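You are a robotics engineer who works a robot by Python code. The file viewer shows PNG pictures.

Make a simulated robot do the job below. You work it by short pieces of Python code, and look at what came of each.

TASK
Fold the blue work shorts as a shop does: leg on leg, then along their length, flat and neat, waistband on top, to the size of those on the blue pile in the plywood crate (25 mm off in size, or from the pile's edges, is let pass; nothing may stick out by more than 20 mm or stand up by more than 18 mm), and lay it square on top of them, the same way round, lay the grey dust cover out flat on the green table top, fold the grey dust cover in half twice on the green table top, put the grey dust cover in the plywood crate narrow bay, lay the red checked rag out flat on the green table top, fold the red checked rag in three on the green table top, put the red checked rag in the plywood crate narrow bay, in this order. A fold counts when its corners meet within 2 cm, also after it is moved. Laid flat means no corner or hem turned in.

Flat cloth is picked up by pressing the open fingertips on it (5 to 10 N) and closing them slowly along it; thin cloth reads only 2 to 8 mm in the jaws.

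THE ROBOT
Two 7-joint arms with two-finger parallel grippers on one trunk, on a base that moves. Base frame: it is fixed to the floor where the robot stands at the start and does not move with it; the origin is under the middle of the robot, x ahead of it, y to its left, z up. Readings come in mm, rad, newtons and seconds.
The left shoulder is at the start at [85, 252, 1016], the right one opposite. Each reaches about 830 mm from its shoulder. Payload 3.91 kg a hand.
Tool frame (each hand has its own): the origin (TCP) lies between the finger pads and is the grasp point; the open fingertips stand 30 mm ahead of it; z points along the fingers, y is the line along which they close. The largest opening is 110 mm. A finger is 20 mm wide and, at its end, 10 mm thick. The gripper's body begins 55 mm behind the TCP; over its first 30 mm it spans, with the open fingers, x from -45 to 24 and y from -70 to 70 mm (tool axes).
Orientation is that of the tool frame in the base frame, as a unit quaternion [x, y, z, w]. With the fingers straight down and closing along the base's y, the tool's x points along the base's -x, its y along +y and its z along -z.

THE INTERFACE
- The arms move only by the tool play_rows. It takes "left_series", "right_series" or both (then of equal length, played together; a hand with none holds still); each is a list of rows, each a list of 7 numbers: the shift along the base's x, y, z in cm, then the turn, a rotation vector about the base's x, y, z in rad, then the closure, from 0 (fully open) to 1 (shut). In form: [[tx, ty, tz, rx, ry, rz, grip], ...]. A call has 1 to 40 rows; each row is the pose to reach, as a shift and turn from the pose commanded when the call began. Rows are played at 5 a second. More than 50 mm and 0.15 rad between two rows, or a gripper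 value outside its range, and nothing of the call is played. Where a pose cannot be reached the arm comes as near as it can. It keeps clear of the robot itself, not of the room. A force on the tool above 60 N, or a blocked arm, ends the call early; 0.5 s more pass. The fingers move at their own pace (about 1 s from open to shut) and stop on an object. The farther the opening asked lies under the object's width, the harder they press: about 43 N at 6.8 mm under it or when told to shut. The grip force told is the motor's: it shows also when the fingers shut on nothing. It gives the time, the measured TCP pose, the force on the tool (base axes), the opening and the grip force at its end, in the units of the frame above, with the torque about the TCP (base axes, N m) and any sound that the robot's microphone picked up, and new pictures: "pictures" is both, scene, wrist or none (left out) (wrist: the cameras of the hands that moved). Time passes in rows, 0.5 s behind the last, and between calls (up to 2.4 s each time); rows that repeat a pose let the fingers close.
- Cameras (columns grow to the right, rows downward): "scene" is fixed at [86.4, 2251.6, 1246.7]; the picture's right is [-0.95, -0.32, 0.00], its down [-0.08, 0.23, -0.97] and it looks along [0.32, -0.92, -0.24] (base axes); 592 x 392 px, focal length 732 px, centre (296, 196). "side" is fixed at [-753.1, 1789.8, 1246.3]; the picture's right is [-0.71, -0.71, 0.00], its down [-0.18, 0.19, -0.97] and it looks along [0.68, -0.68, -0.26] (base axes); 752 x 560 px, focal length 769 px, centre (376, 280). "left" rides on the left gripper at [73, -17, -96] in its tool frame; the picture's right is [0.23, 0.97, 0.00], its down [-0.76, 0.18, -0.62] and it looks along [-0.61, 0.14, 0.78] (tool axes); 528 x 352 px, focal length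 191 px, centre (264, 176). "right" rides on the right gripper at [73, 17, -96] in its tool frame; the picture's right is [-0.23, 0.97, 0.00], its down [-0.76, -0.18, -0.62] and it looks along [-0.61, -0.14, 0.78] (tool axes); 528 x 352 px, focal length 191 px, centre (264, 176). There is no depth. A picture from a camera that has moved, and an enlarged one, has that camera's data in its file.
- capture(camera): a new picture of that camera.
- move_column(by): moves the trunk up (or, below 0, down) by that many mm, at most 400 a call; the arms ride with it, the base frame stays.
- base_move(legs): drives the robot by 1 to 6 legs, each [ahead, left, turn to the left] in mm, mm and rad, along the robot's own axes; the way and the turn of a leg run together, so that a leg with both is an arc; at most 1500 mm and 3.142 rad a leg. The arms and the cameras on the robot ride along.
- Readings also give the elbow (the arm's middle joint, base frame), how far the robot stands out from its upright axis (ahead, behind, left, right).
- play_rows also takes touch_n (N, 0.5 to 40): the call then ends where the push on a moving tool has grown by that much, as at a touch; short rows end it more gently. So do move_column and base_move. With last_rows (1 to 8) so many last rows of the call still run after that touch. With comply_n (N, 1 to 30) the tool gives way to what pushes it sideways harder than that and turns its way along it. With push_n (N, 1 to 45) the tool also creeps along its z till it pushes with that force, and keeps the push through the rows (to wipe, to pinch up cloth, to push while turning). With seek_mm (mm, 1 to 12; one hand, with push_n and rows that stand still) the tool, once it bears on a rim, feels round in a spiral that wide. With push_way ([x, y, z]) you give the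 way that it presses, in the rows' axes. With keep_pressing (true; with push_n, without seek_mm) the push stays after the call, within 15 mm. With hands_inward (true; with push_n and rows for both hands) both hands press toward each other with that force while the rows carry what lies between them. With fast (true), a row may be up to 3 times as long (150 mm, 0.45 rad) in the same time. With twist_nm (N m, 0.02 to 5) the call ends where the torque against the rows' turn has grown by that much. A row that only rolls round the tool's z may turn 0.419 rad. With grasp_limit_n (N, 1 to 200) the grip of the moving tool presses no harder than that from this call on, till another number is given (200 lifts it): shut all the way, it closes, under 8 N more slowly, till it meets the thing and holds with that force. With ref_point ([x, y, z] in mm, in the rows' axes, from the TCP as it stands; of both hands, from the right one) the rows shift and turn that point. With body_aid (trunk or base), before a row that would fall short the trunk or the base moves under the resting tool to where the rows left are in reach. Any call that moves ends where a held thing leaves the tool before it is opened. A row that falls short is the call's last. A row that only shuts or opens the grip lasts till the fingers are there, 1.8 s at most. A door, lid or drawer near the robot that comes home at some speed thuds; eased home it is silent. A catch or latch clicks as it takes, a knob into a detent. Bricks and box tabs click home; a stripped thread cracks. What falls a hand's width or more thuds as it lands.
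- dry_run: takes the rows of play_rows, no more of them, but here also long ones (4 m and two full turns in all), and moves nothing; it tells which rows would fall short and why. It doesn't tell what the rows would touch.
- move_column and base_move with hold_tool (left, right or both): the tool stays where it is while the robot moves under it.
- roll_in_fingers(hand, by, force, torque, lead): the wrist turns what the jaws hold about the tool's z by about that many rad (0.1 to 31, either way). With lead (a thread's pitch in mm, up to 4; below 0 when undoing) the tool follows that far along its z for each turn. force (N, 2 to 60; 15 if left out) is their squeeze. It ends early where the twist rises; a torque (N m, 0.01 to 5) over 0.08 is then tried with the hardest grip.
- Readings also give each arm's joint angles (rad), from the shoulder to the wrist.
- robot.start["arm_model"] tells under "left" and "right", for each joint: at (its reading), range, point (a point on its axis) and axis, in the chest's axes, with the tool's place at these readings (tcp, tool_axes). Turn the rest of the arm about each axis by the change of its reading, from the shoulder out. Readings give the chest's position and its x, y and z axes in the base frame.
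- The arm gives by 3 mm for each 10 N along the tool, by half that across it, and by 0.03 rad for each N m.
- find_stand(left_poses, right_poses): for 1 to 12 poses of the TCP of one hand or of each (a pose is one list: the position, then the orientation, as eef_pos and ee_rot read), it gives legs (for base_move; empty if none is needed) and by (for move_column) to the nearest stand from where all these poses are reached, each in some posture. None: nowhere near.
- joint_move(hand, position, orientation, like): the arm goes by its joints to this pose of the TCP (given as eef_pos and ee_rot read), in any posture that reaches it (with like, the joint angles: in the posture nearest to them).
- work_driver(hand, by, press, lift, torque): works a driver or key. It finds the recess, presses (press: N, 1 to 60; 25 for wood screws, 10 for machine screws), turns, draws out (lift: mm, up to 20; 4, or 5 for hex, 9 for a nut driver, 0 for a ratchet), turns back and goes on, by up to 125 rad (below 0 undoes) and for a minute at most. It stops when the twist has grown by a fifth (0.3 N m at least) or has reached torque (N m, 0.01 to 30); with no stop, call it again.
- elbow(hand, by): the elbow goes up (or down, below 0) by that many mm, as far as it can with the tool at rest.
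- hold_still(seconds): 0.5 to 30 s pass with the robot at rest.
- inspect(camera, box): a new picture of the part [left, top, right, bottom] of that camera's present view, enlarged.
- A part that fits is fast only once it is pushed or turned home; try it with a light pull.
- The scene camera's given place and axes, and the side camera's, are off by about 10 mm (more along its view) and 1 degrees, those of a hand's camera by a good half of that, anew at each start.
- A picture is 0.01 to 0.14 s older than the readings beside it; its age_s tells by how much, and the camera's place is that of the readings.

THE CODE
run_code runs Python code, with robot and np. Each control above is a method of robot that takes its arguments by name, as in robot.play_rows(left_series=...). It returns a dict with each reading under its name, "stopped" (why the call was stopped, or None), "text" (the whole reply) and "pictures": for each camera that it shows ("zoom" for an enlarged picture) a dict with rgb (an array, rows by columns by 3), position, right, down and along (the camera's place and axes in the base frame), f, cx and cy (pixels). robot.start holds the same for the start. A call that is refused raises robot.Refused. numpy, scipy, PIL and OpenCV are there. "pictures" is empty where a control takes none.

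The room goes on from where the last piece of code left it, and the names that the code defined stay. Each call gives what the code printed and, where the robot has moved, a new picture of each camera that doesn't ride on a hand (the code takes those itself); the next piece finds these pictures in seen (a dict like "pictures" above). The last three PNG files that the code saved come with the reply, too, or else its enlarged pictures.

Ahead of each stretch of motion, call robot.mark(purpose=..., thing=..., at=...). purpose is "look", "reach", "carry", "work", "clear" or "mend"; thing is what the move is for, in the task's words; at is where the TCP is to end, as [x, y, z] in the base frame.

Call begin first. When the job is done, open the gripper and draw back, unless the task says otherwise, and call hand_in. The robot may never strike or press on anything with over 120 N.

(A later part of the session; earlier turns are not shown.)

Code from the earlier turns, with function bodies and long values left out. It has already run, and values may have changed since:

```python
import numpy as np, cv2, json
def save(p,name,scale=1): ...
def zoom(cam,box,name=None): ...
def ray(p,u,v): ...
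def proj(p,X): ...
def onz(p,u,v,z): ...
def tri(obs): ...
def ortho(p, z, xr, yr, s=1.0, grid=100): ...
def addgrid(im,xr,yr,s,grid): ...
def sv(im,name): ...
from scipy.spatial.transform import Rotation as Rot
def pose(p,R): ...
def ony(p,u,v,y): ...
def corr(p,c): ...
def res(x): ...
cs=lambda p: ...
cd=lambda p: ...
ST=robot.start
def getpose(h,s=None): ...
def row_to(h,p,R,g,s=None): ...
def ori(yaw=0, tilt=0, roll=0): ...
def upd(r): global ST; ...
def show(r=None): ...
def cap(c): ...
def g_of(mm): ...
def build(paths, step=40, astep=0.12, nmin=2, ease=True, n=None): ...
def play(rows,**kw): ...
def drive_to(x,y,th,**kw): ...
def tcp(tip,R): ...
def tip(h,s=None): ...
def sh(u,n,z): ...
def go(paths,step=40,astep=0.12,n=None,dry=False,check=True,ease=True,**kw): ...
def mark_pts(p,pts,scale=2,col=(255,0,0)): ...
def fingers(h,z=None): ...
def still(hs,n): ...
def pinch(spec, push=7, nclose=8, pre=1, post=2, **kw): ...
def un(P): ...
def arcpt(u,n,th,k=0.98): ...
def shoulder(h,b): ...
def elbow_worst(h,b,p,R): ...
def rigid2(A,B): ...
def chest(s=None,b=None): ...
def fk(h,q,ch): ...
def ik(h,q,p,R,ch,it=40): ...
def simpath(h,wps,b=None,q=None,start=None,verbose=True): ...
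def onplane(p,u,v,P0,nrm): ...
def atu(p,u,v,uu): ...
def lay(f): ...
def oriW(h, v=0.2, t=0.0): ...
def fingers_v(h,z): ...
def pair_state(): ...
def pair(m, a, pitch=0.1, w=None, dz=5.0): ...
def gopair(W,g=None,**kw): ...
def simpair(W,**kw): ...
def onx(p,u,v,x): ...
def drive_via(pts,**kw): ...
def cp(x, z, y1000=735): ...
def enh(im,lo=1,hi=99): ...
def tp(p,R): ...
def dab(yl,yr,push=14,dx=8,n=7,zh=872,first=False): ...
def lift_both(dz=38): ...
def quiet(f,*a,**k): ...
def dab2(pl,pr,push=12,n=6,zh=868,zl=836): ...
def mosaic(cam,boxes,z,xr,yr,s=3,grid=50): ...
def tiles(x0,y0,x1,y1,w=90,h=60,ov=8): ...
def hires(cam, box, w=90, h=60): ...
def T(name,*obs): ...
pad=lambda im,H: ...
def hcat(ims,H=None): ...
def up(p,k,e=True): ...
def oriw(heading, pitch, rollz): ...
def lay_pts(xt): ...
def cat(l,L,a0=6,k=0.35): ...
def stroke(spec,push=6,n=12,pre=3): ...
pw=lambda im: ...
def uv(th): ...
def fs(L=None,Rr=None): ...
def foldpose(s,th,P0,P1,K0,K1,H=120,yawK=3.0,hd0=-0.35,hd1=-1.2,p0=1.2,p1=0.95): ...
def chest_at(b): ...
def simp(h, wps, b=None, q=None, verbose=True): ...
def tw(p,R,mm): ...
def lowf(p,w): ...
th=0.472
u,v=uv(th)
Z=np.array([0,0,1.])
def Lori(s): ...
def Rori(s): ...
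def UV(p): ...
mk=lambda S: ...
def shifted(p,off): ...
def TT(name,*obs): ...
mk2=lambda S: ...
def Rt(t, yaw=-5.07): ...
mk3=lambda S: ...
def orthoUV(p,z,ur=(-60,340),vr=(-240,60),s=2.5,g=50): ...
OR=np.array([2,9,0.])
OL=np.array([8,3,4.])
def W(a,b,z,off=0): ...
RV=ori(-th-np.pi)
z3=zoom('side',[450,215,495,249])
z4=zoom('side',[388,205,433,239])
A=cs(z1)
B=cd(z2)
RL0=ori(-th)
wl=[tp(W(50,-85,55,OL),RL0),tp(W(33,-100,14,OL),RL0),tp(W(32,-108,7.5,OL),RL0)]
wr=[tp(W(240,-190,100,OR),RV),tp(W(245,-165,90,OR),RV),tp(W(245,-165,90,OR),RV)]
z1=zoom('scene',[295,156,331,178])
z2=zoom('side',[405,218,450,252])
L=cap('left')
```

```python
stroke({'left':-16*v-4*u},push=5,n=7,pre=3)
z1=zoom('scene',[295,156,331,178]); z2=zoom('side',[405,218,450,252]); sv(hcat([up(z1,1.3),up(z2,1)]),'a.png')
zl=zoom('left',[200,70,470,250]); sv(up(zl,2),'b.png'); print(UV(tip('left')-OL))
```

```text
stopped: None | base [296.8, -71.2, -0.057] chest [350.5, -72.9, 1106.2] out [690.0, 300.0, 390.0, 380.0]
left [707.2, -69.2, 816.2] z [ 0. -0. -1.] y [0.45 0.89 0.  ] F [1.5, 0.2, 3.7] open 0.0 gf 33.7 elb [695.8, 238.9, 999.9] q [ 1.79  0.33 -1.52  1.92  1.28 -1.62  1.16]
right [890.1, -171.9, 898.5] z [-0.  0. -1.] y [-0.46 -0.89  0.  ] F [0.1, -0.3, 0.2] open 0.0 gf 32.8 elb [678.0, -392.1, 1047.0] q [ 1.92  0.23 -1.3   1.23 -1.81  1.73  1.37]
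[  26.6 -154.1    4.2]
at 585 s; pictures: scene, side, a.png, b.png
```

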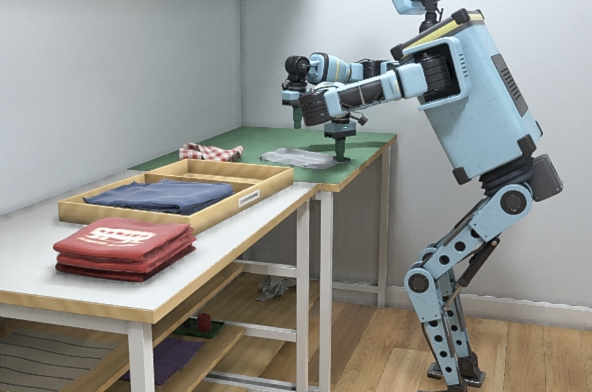

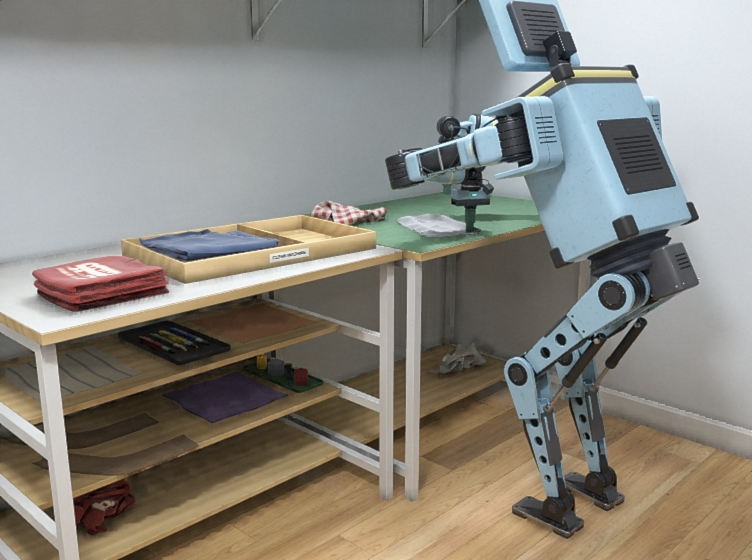

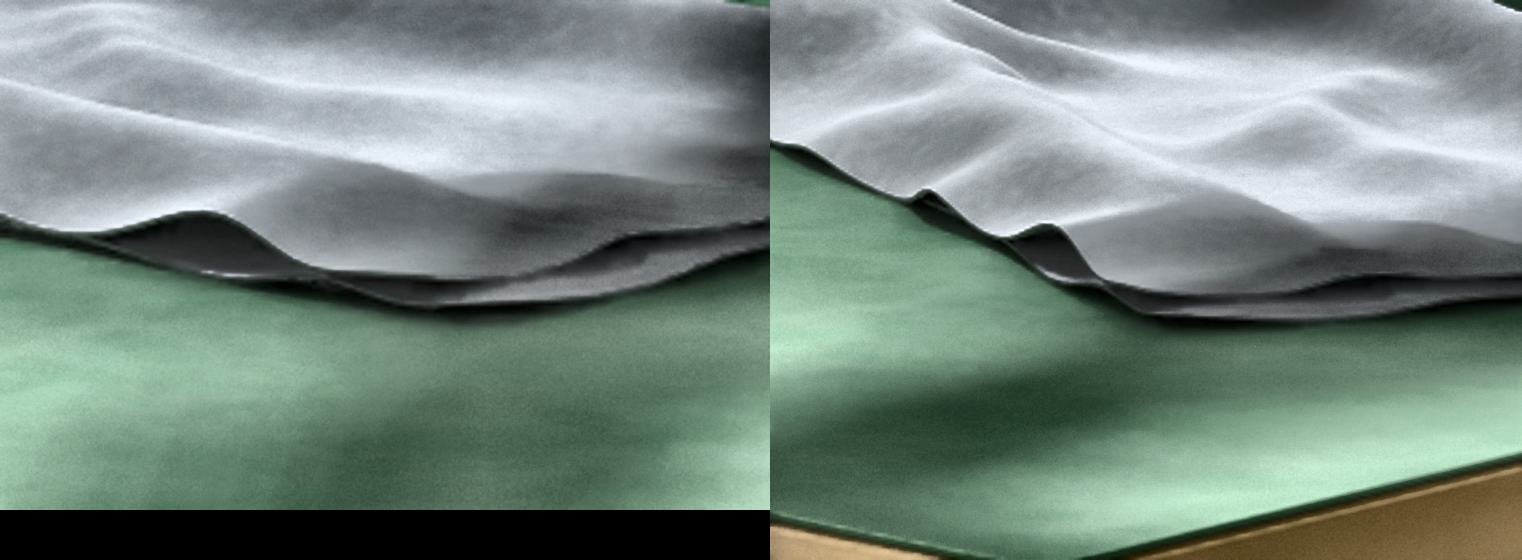

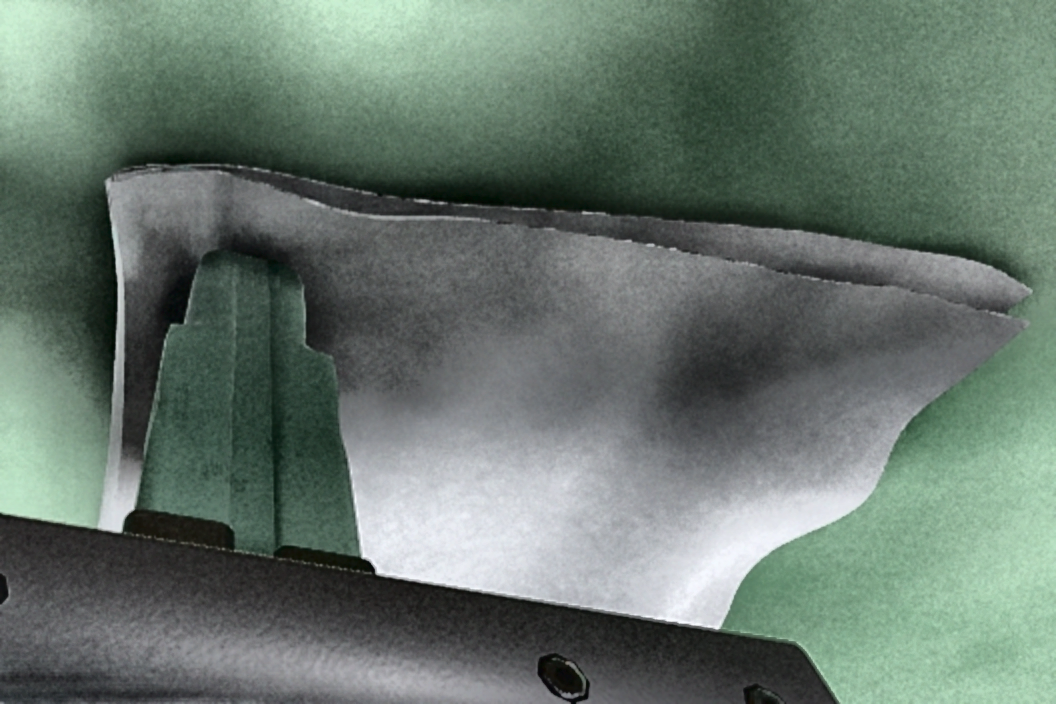

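```python
l0=tip('left')
go({'left':[tp(l0+18*Z,RL0),tw(W(32,-150,45,OL),RL0,40)]},step=12)
z1=zoom('scene',[298,158,330,179]); z2=zoom('side',[412,222,452,252]); sv(hcat([up(z1,1.3),up(z2,1)]),'a.png')
zl=zoom('left',[330,50,440,125]); sv(up(zl,2),'b.png'); L=cap('left'); sv(up(L,2),'c.png')
```

```text
stopped: None | base [296.8, -71.2, -0.056] chest [350.5, -73.0, 1106.2] out [690.0, 300.0, 390.0, 380.0]
left [713.6, -68.0, 855.9] z [-0.01  0.   -1.  ] y [0.46 0.89 0.  ] F [-0.1, -0.8, -0.1] open 40.3 gf 0.1 elb [701.1, 239.1, 1019.0] q [ 1.84  0.33 -1.46  1.92  1.36 -1.68  1.14]
right [890.1, -172.0, 898.6] z [-0.  0. -1.] y [-0.46 -0.89  0.  ] F [0.1, -0.3, 0.3] open 0.0 gf 33.2 elb [678.0, -392.1, 1047.0] q [ 1.92  0.23 -1.3   1.23 -1.81  1.73  1.37]
at 586 s; pictures: scene, side, a.png, b.png, c.png
```

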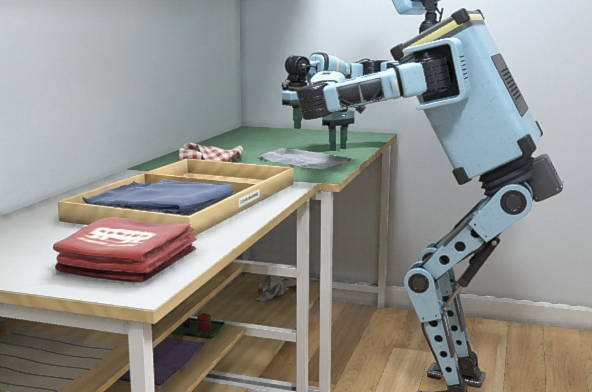

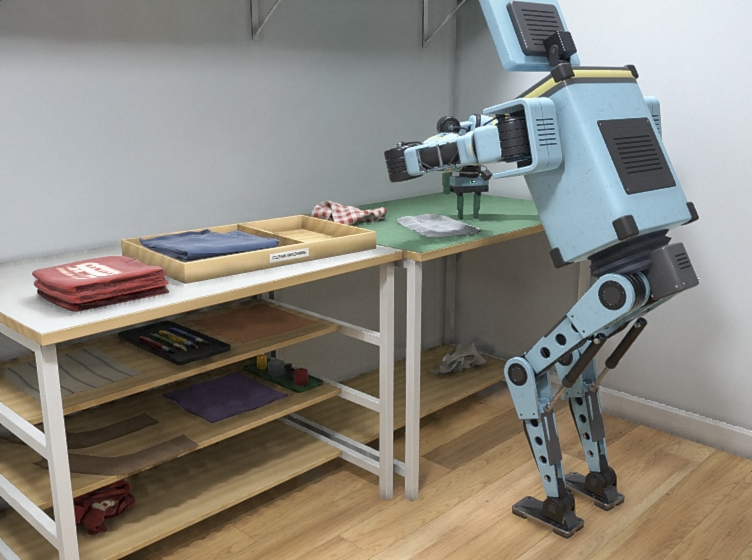

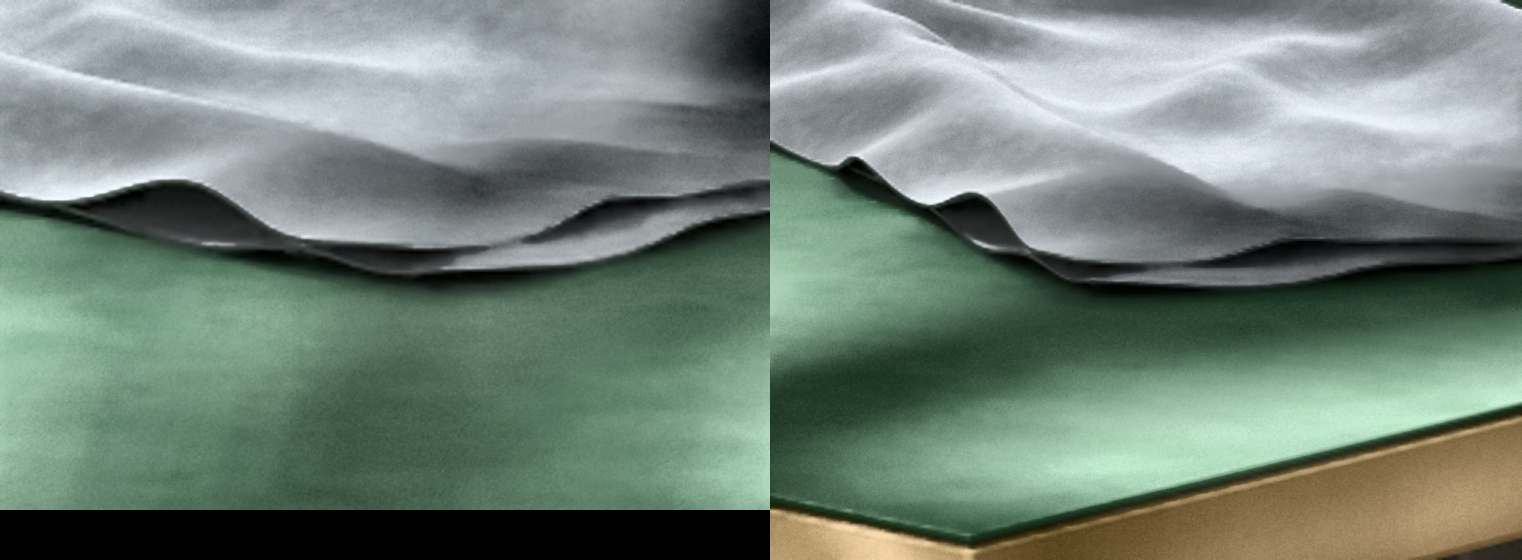

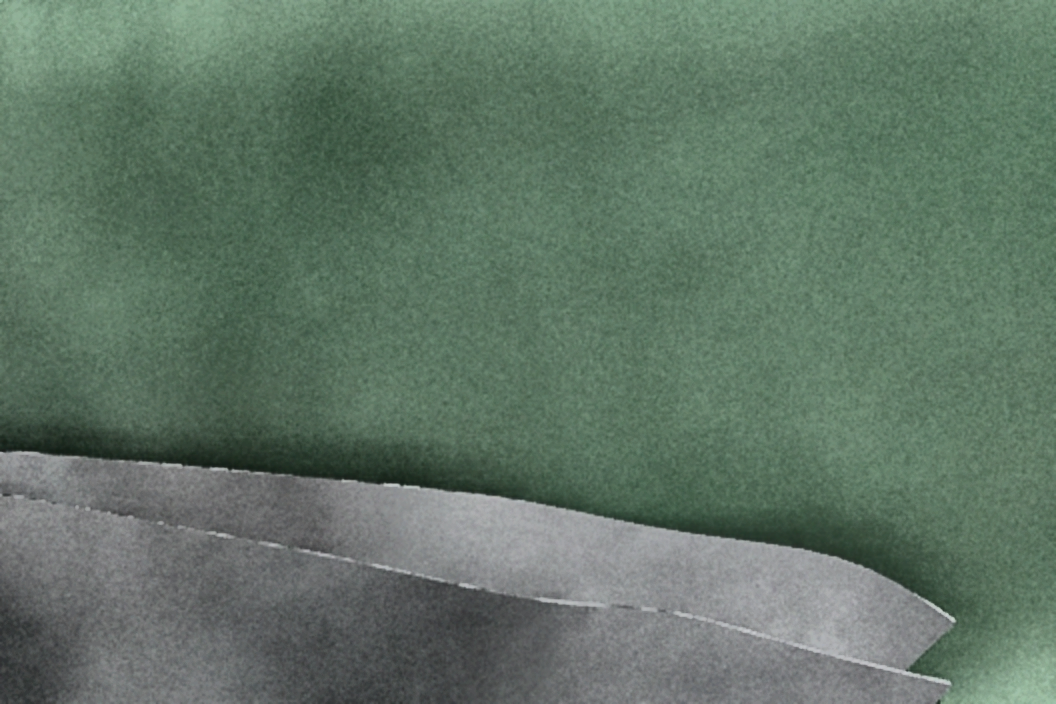

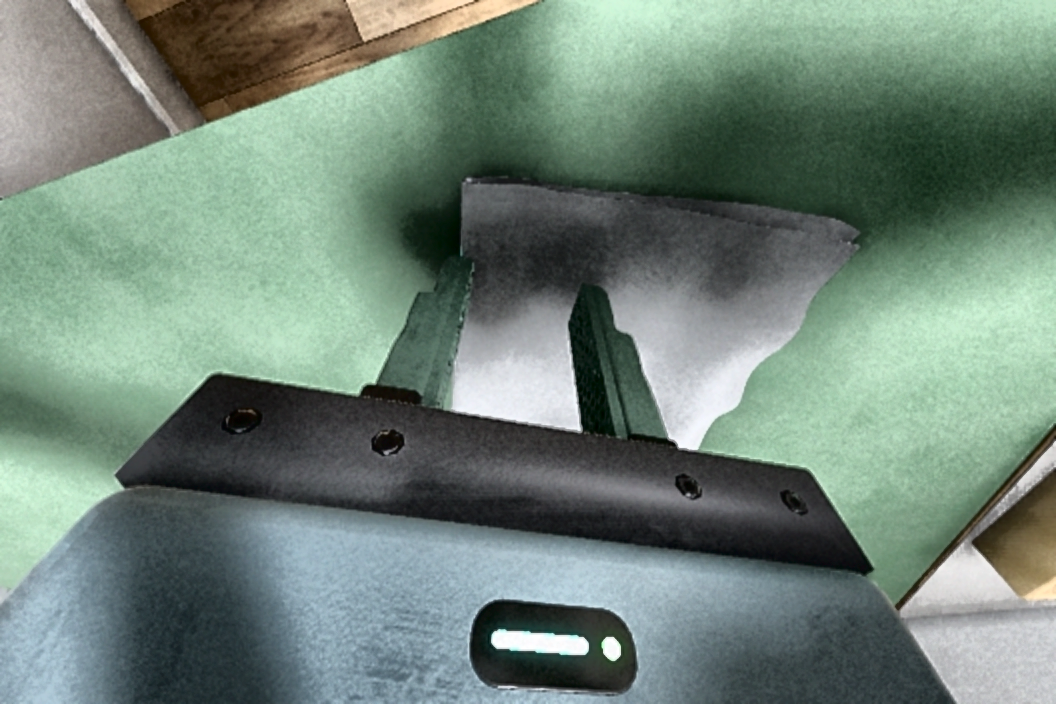

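```python
A=cs(z1);B=cd(z2); ZL=shifted(zl,OL)
TT('P2',(A,1.3,420,277),(B,1,1090-770,283)); 
print('P2 left',UV(onz(ZL,955/2,622/2,781)),'P1 left',UV(onz(ZL,950/2,683/2,785)))
for q in (W(2.2,-7.6,0.6),W(2.9,-10.4,1.8)): print(proj(A,q)*1.3,proj(B,q)+[770,0],proj(ZL,q)*2)
def boost(im,g=0.55): return (255*(im/255.)**g).astype(np.uint8)
za=zoom('scene',[308,165,324,175]); zb=zoom('side',[424,233,442,246]); sv(hcat([boost(up(za,1.3)),boost(up(zb,1))]),'a.png')
sv(orthoUV(shifted(hires('left',[210,60,450,215],w=120,h=80),OL),782,ur=(-40,120),vr=(-200,30),s=5,g=20),'b.png')
```

```text
P2 [-3.  -4.5  1.9] [0.0, 0.0]
P2 left [-11.3  -7.    3. ] P1 left [-6.9 -6.9  7. ]
[408.799 278.284] [1095.365  283.526] [833.431 739.746]
[418.186 267.441] [1107.965  275.68 ] [811.969 745.43 ]
at 586 s; pictures: a.png, b.png
```

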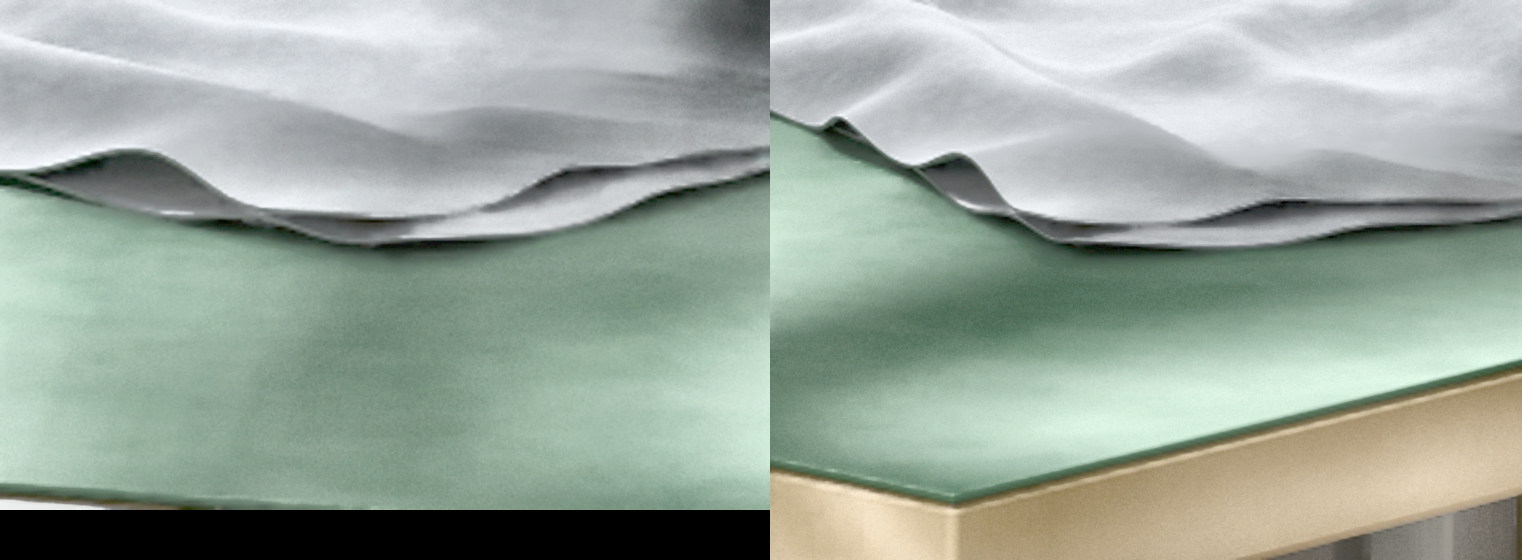

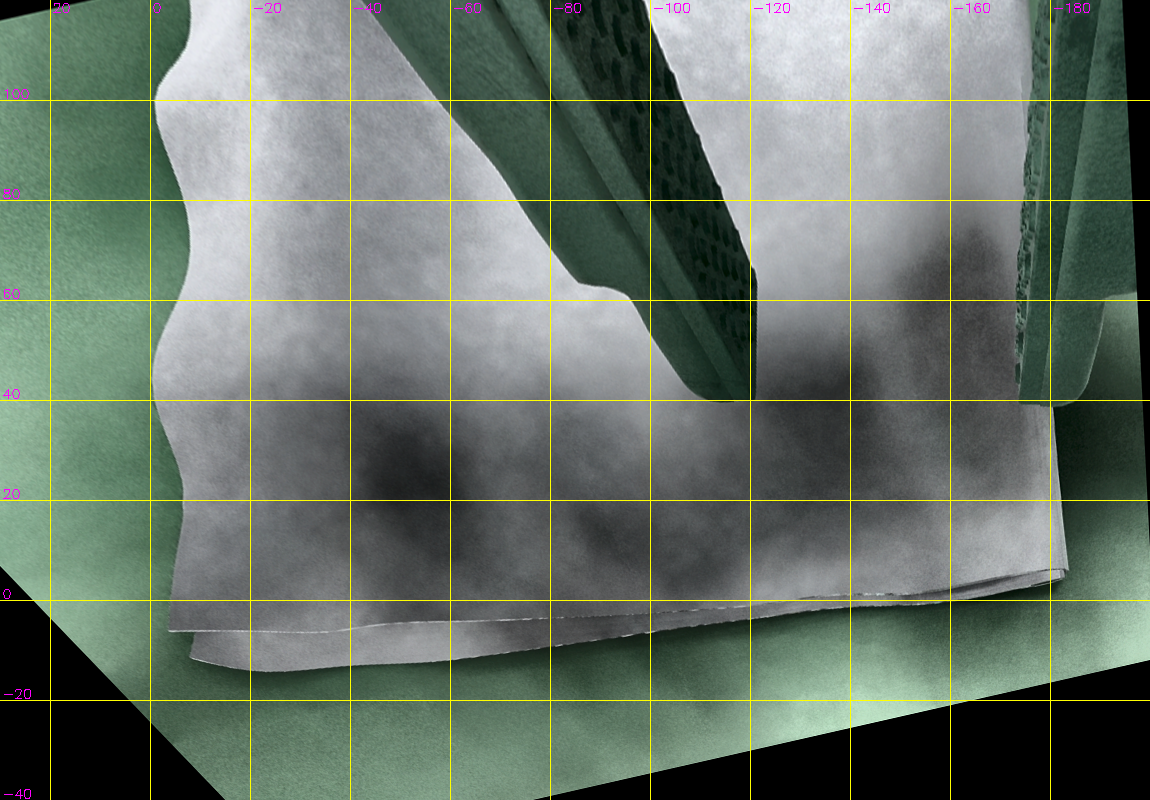

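```python
hR=hires('right',[90,40,340,215],w=125,h=88); sv(orthoUV(shifted(hR,OR),784,ur=(150,320),vr=(-210,40),s=4,g=20),'b.png')
hA=hires('scene',[250,138,355,180],w=60,h=40); sv(enh(hA['rgb']),'a.png')
hB=hires('side',[390,200,490,245],w=70,h=52); sv(enh(hB['rgb']),'c.png')
```

```text
at 586 s; pictures: b.png, a.png, c.png
```

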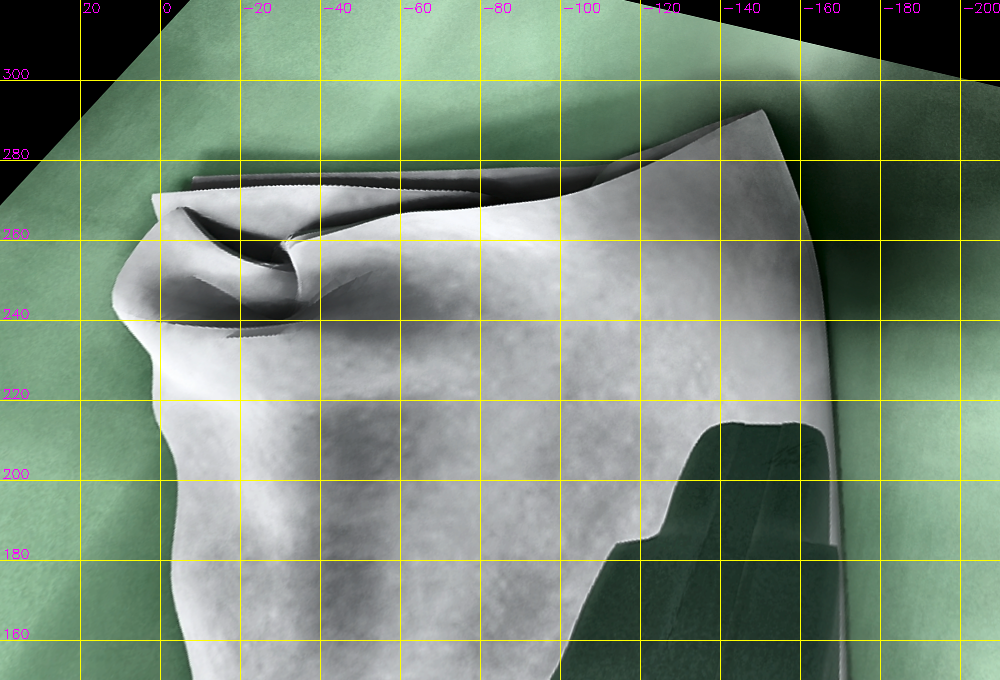

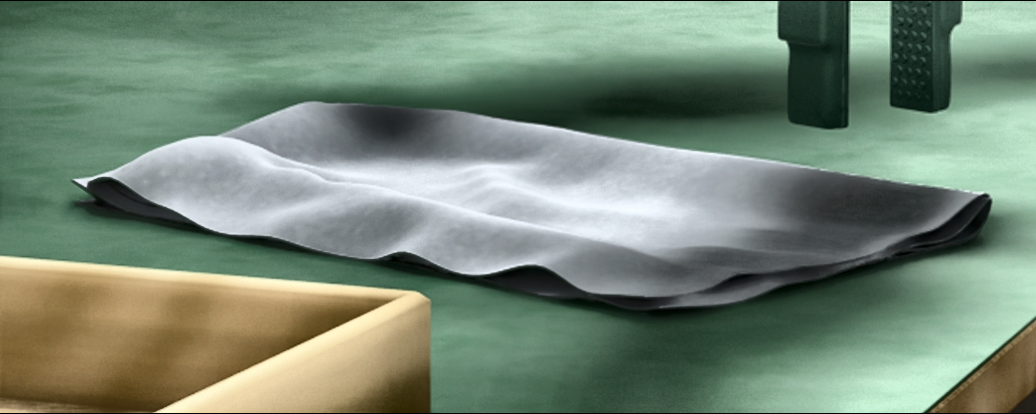

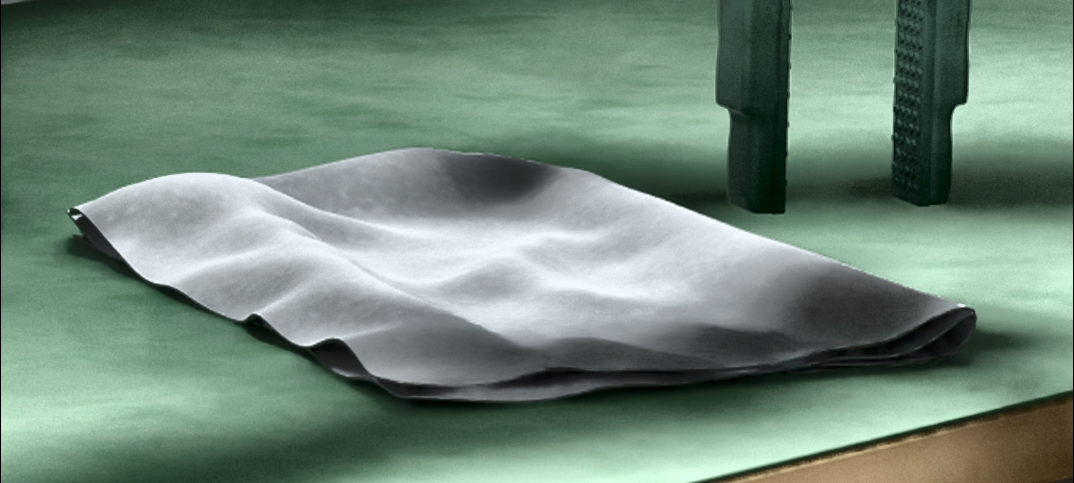

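```python
hd_v=-th+np.pi/2
RLp=oriw(hd_v,0.05,-th); RRp=oriw(hd_v,0.05,-th-np.pi)
cl=W(36,-157,5.2,OL); cr=W(240,-144,5.2,OR)     # inner finger faces
ax=RLp.apply([0,1,0]); ax=ax if ax@v<0 else -ax; print(ax)
robot.mark(purpose='reach',thing='grey dust cover',at=[float(x) for x in cr+20*ax+30*Z])
go({'left':[tw(cl+21*ax+22*Z,RLp,42),tw(cl+21*ax,RLp,42)],'right':[tw(cr+21*ax+35*Z,RRp,42),tw(cr+21*ax,RRp,42)]},step=12)
L=cap('left'); Rr_=cap('right'); sv(hcat([up(L,1.5),up(Rr_,1.5)]),'c.png')
```

```text
[-0.454 -0.89  -0.05 ]
stopped: None | base [296.8, -71.2, -0.056] chest [350.4, -73.0, 1106.9] out [680.0, 300.0, 350.0, 390.0]
left [704.2, -96.3, 815.5] z [ 0.02  0.05 -1.  ] y [0.45 0.89 0.05] F [-0.3, -0.6, 0.8] open 43.2 gf 0.0 elb [700.9, 203.9, 1003.2] q [ 1.81  0.22 -1.55  1.84  1.27 -1.65  1.2 ]
right [885.9, -171.5, 811.8] z [ 0.02  0.04 -1.  ] y [-0.45 -0.89 -0.05] F [-0.1, -0.1, 0.4] open 42.8 gf 0.0 elb [664.9, -400.9, 1001.0] q [ 1.78  0.26 -1.34  1.24 -1.9   1.55  1.36]
at 588 s; pictures: scene, side, c.png
```

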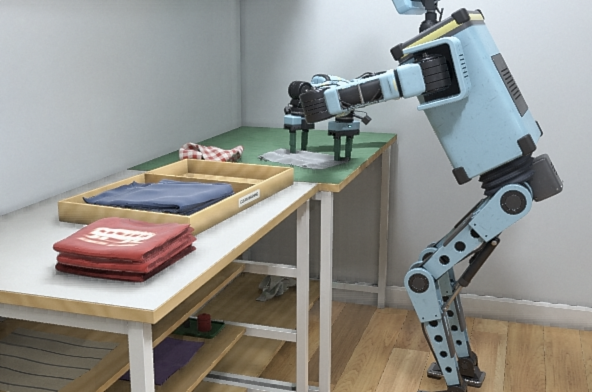

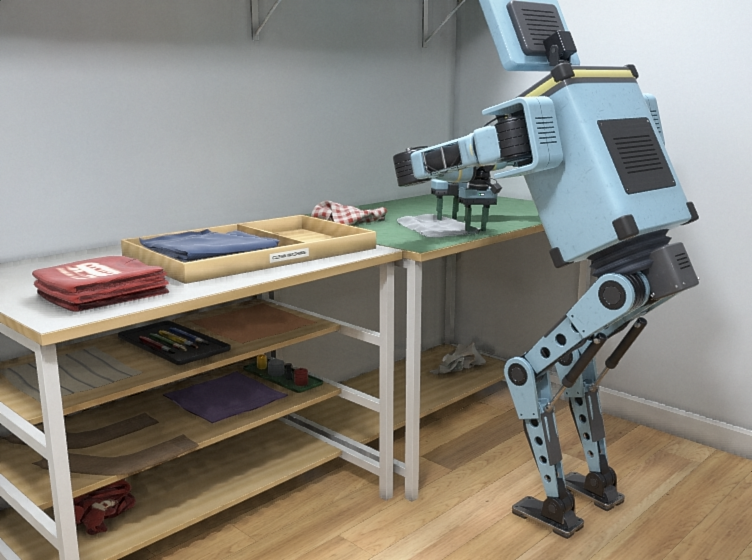

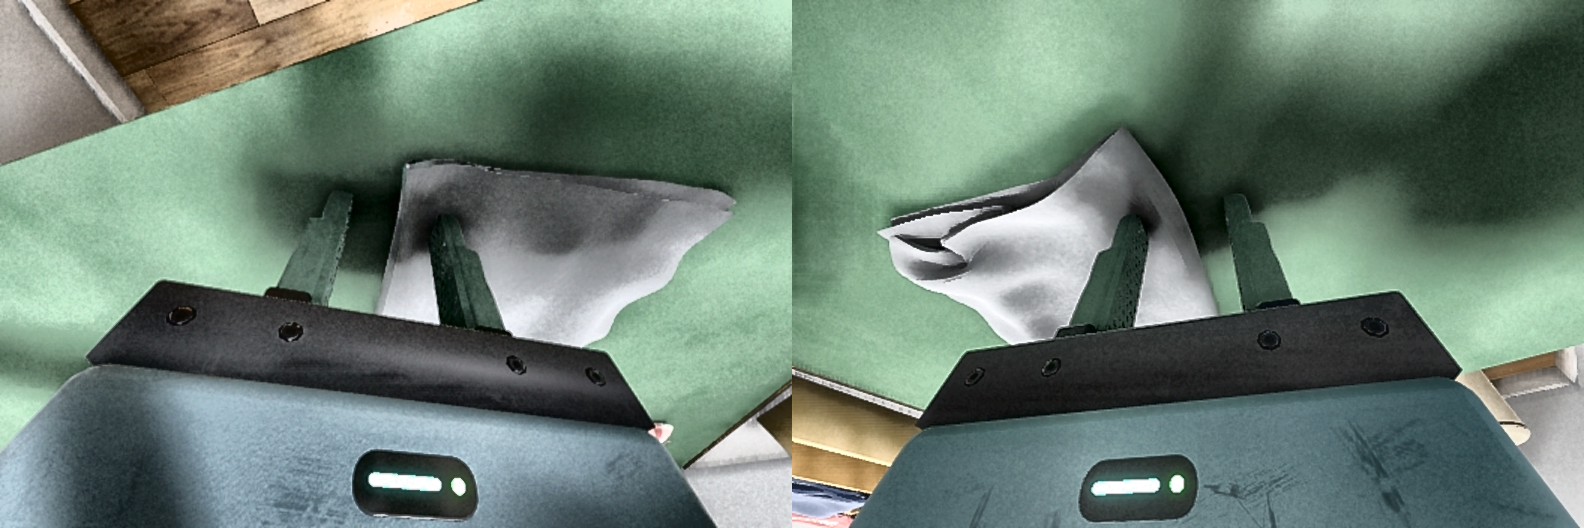

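```python
r=pinch({'left':-19.5*ax*np.array([1,1,0]),'right':-19.5*ax*np.array([1,1,0])},push=3.5,nclose=12,pre=2,post=2,push_way=[0,0,-1])
L=cap('left'); Rr_=cap('right'); sv(hcat([up(L,1.5),up(Rr_,1.5)]),'c.png')
hB=hires('side',[390,195,500,245],w=70,h=52); sv(enh(hB['rgb']),'a.png')
print(UV(tip('left')-OL),UV(tip('right')-OR))
```

```text
stopped: None | base [296.8, -71.2, -0.056] chest [350.2, -73.2, 1106.9] out [690.0, 300.0, 370.0, 360.0]
left [713.3, -80.1, 815.8] z [ 0.02  0.04 -1.  ] y [0.45 0.89 0.05] F [-0.7, -2.5, 3.3] open 2.9 gf 42.8 elb [699.9, 220.9, 1004.2] q [ 1.81  0.27 -1.54  1.86  1.27 -1.65  1.16]
right [894.6, -154.1, 810.2] z [ 0.02  0.04 -1.  ] y [-0.45 -0.89 -0.05] F [-1.6, -2.1, 2.7] open 1.8 gf 30.8 elb [670.0, -377.9, 1003.1] q [ 1.79  0.19 -1.35  1.16 -1.9   1.54  1.34]
[  36.9 -159.6    3.8] [ 240.1 -145.7    2.2]
at 592 s; pictures: scene, side, c.png, a.png
```

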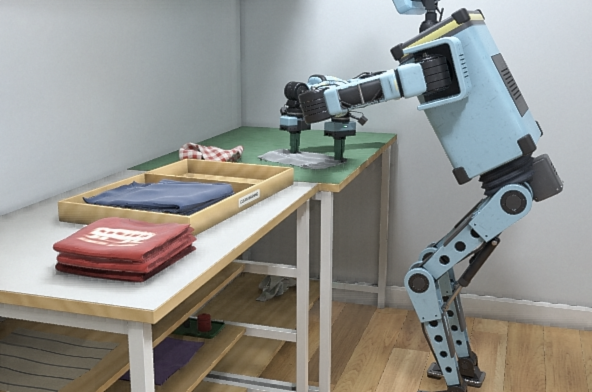

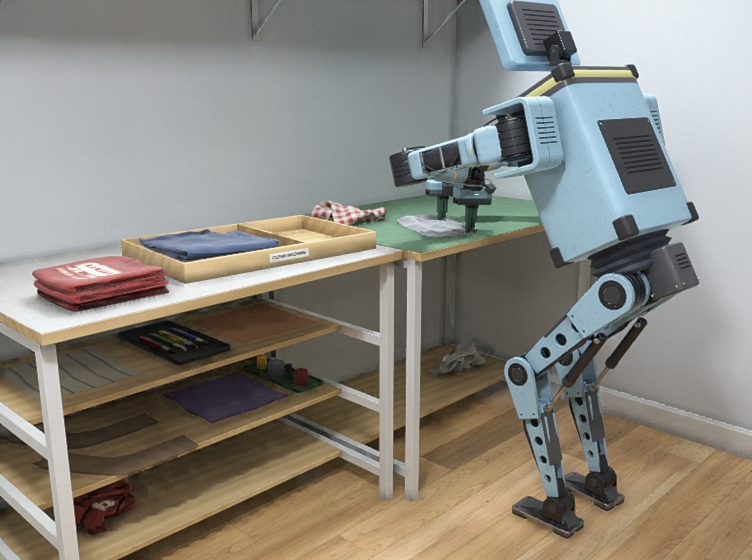

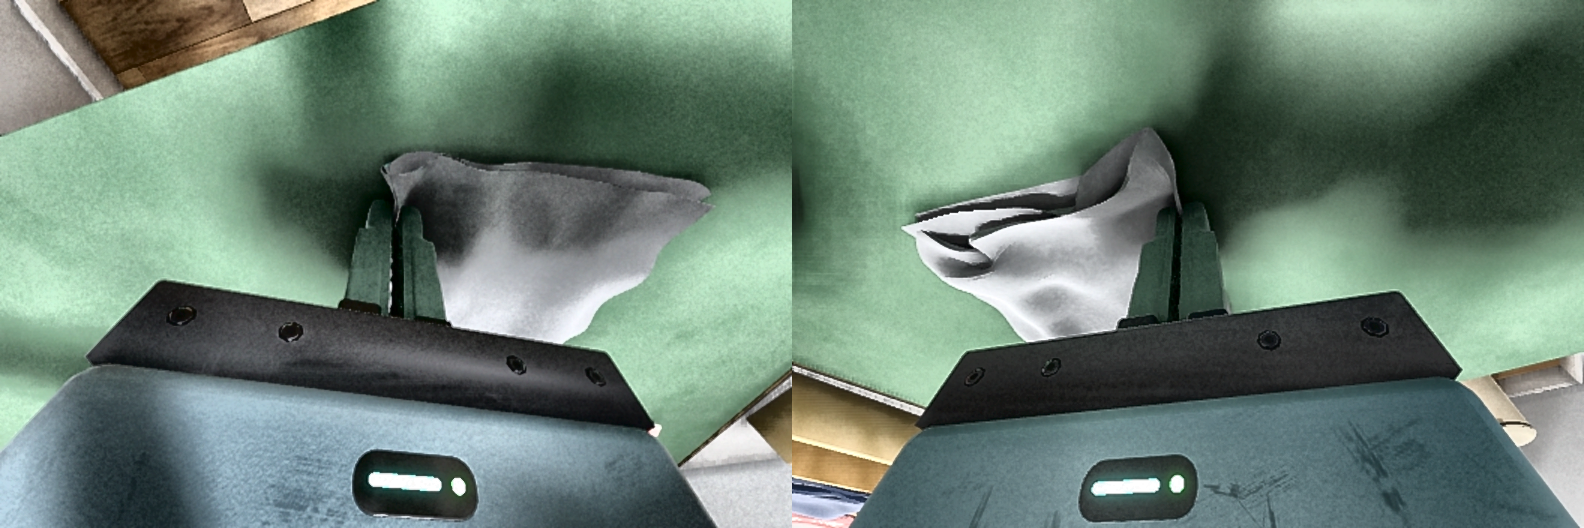

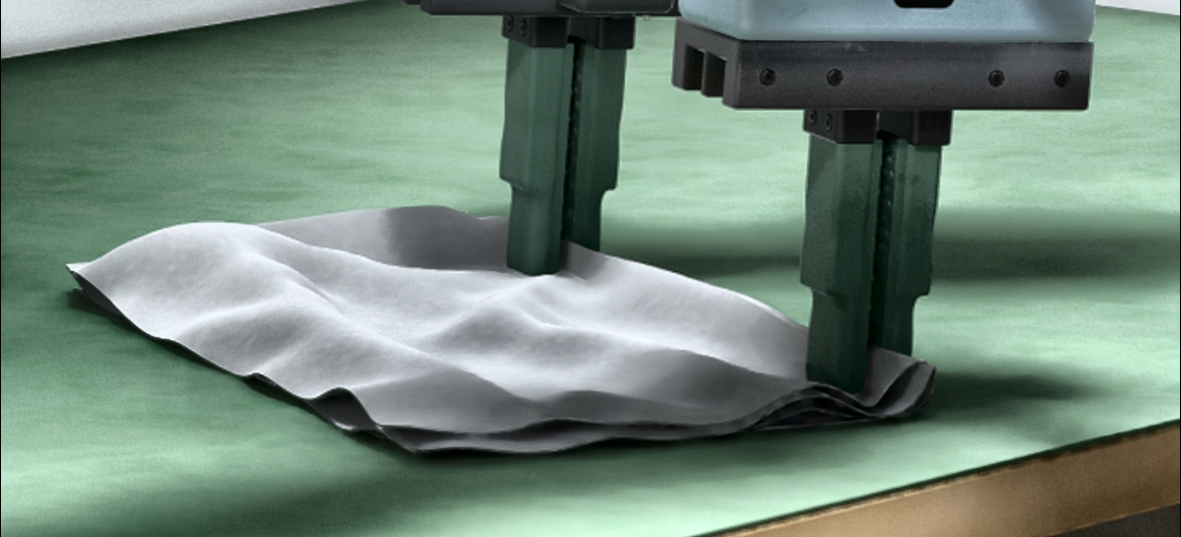

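```python
robot.mark(purpose='carry',thing='grey dust cover',at=[1030,325,825])
l0,r0=tip('left'),tip('right')
pp=[(3,20),(25,75),(65,135),(95,190),(100,240)]
RLc=oriw(0.0,0.06,-th); RRc=oriw(0.0,0.06,-th-np.pi)
w={'left':[tp(l0+a*v+b*Z,RLp if i<1 else RLc) for i,(a,b) in enumerate(pp)],'right':[tp(r0+a*v+(b-2)*Z,RRp if i<1 else RRc) for i,(a,b) in enumerate(pp)]}
go(w,step=16)
hA=hires('scene',[250,70,350,180],w=100,h=66); hB=hires('side',[390,130,500,245],w=140,h=104); sv(hcat([enh(hA['rgb']),enh(hB['rgb'])]),'a.png')
L=cap('left'); Rr_=cap('right'); sv(hcat([up(L,1.5),up(Rr_,1.5)]),'c.png')
```

```text
DRY 20 right hand would fall short: row 17, 18, 19, 20 (row 17: the arm would meet the robot's body; short by 13.0 mm and 0.0 rad; no clear posture reaches the last pose from here; it does with the base 100.0 mm ahead and 0.0 to the left; it does with the tool turned by [0.087, -0.244, 0.0] rad about the base axes; with body_aid the robot looks for a place from which the rows are in reach)
Traceback (most recent call last):
  File "code252", line 6, in <module>
    go(w,step=16)
    ~~^^^^^^^^^^^
  File "code19", line 11, in go
    raise RuntimeError('not in reach')
RuntimeError: not in reach
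at 592 s; pictures: scene, side
```

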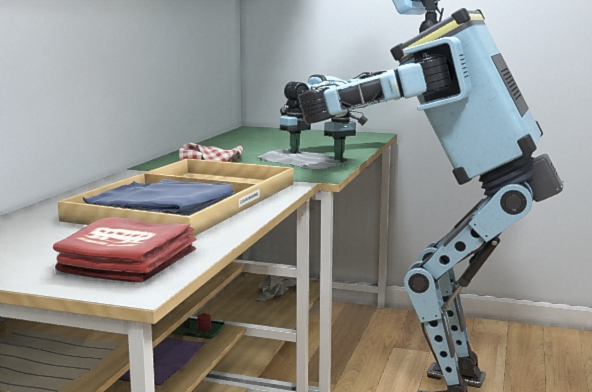

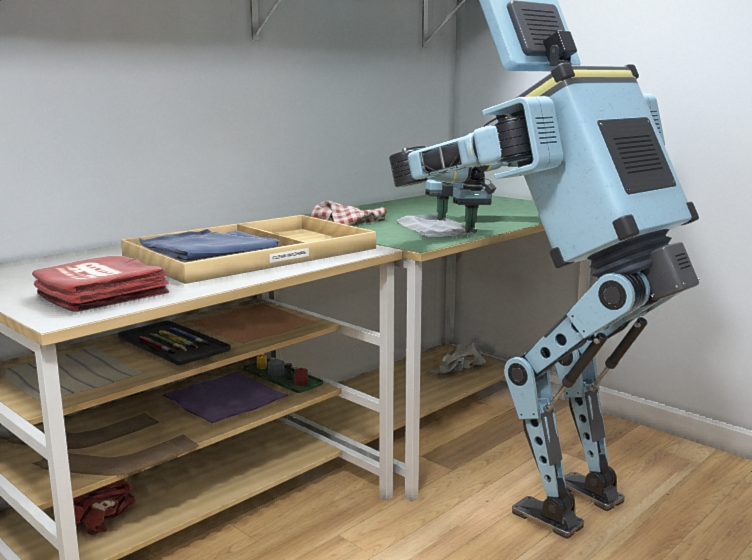

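```python
pp=[(3,20),(22,72),(55,125),(70,160)]
w={'left':[tp(l0+a*v+b*Z,RLp if i<1 else RLc) for i,(a,b) in enumerate(pp)],'right':[tp(r0+a*v+(b-2)*Z,RRp if i<1 else RRc) for i,(a,b) in enumerate(pp)]}
go(w,step=15)
upd(robot.move_column(by=80)); show()
print(tip('left'),tip('right'))
hA=hires('scene',[250,70,350,180],w=100,h=66); hB=hires('side',[390,130,500,245],w=140,h=104); sv(hcat([enh(hA['rgb']),enh(hB['rgb'])]),'a.png')
L=cap('left'); Rr_=cap('right'); sv(hcat([up(L,1.5),up(Rr_,1.5)]),'c.png')
```

```text
stopped: None | base [296.7, -71.2, -0.057] chest [350.6, -73.0, 1106.1] out [710.0, 300.0, 440.0, 310.0]
left [743.9, -15.1, 974.4] z [ 0.06 -0.   -1.  ] y [0.45 0.89 0.02] F [-0.3, -1.0, 0.2] open 2.9 gf 42.9 elb [698.0, 285.0, 1102.0] q [ 2.09  0.47 -1.36  1.96  1.59 -1.76  1.07]
right [925.5, -90.5, 967.0] z [ 0.06  0.   -1.  ] y [-0.45 -0.89 -0.03] F [-0.2, 0.0, -0.2] open 1.8 gf 30.7 elb [685.9, -292.0, 1099.9] q [ 2.08 -0.07 -1.28  0.83 -1.83  1.73  1.28]
stopped: None | base [296.8, -71.2, -0.057] chest [329.4, -71.7, 1189.4] out [710.0, 280.0, 430.0, 310.0]
left [744.9, -14.9, 1052.7] z [ 0.06 -0.   -1.  ] y [0.45 0.89 0.03] F [-0.3, -0.7, 0.6] open 2.9 gf 43.2 elb [679.0, 267.1, 1126.9] q [ 1.74  0.4  -1.13  1.89  1.42 -1.96  0.99]
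right [925.7, -90.7, 1045.1] z [ 0.06  0.   -1.  ] y [-0.45 -0.89 -0.03] F [-0.2, -0.3, -0.1] open 1.8 gf 30.8 elb [662.2, -265.0, 1201.1] q [ 2.   -0.14 -1.42  0.61 -1.7   1.65  1.17]
[ 746.747  -14.913 1022.757] [ 927.445  -90.627 1015.151]
at 599 s; pictures: scene, side, a.png, c.png
```

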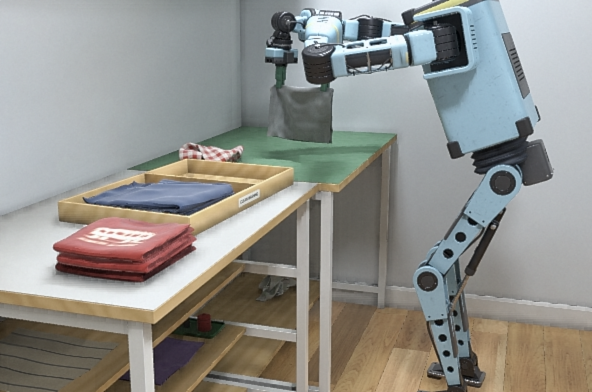

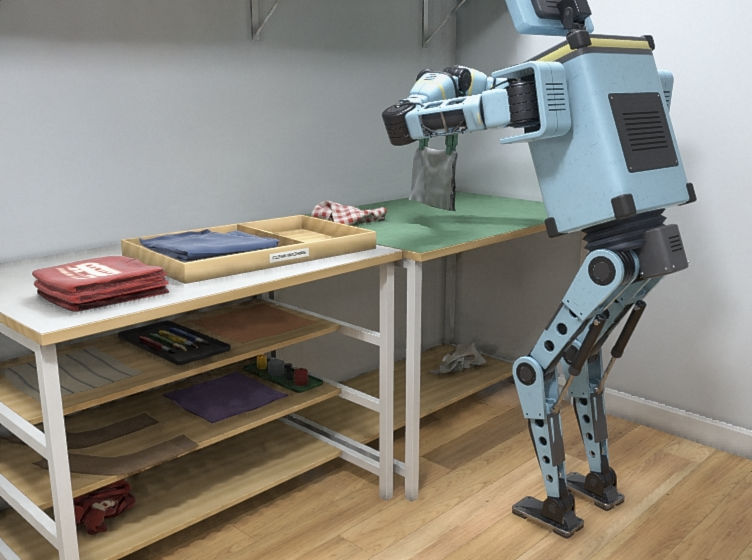

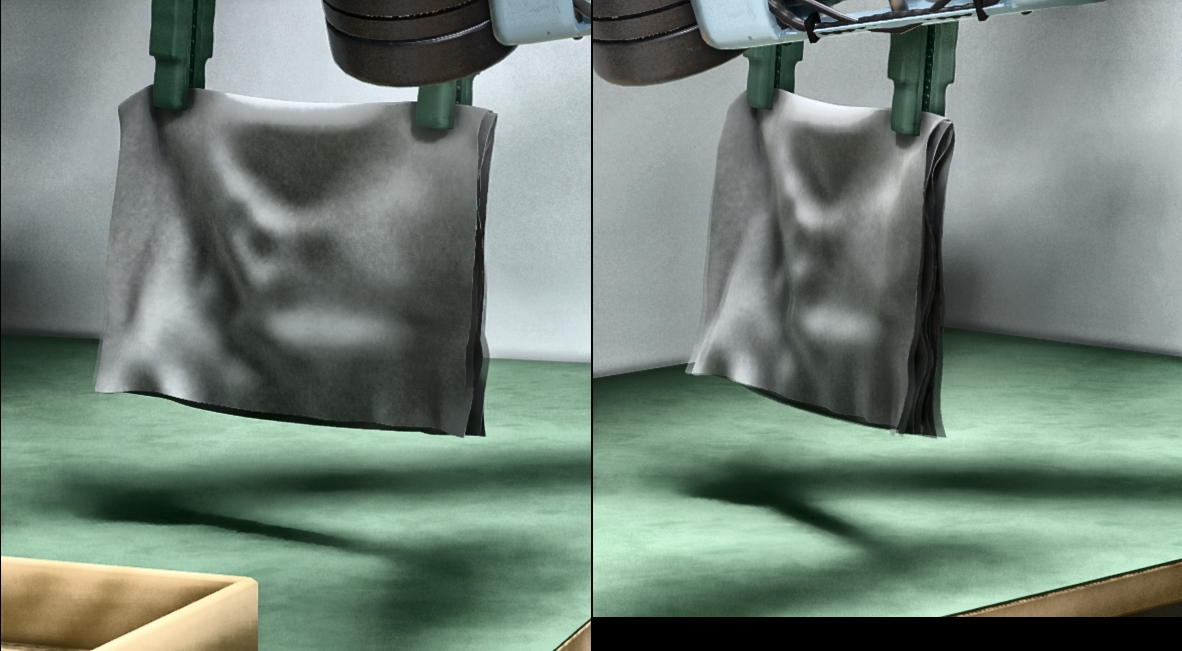

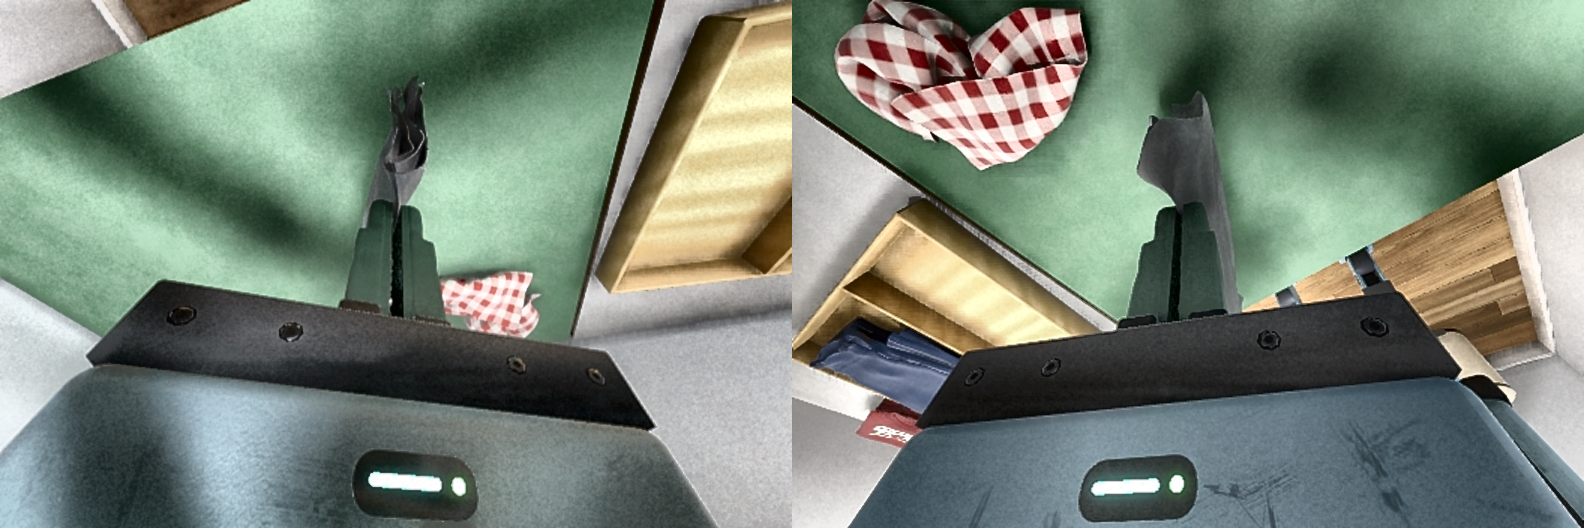

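```python
b=np.array(ST['robot x, y, heading']); Rz=lambda a:Rot.from_rotvec([0,0,a])
sh=Rz(b[2]).apply([2,-165,4.])
l0,r0=tip('left'),tip('right'); Rl,Rr0=getpose('left')[1],getpose('right')[1]
go({'left':[tp(l0+sh,Rl)],'right':[tp(r0+sh,Rr0)]},step=22)
drive_via([(305,230,0.12),(372,450,0.30)])
print(tip('left'),tip('right'))
L=cap('left'); Rr_=cap('right'); sv(hcat([up(L,1.5),up(Rr_,1.5)]),'c.png')
```

```text
stopped: None | base [296.7, -71.2, -0.056] chest [329.0, -71.8, 1188.8] out [710.0, 280.0, 310.0, 410.0]
left [736.5, -180.6, 1058.7] z [ 0.06 -0.   -1.  ] y [0.45 0.89 0.03] F [-0.1, -0.1, 0.5] open 2.9 gf 43.3 elb [689.9, 122.0, 1196.9] q [ 1.99 -0.03 -1.4   1.47  1.52 -1.74  1.07]
right [918.3, -255.8, 1050.6] z [ 0.06  0.   -1.  ] y [-0.45 -0.89 -0.03] F [-0.1, 0.1, 0.1] open 1.8 gf 30.7 elb [652.1, -423.9, 1191.0] q [ 1.97  0.34 -1.39  1.08 -1.68  1.69  1.15]
stopped: None | base [374.1, 445.3, 0.3] chest [404.0, 455.2, 1188.8] out [710.0, 280.0, 310.0, 410.0]
left [823.9, 494.5, 1058.2] z [ 0.06  0.02 -1.  ] y [0.12 0.99 0.03] F [0.2, -0.2, 0.0] open 2.9 gf 43.5 elb [675.9, 762.8, 1195.9] q [ 1.98 -0.03 -1.4   1.47  1.52 -1.74  1.07]
right [1020.6, 486.0, 1050.9] z [ 0.05  0.02 -1.  ] y [-0.12 -0.99 -0.03] F [-0.1, -0.4, -0.1] open 1.8 gf 31.1 elb [829.0, 237.1, 1192.0] q [ 1.97  0.34 -1.39  1.08 -1.68  1.69  1.15]
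[ 825.619  495.116 1028.256] [1022.204  486.683 1020.951]
at 606 s; pictures: scene, side, c.png
```

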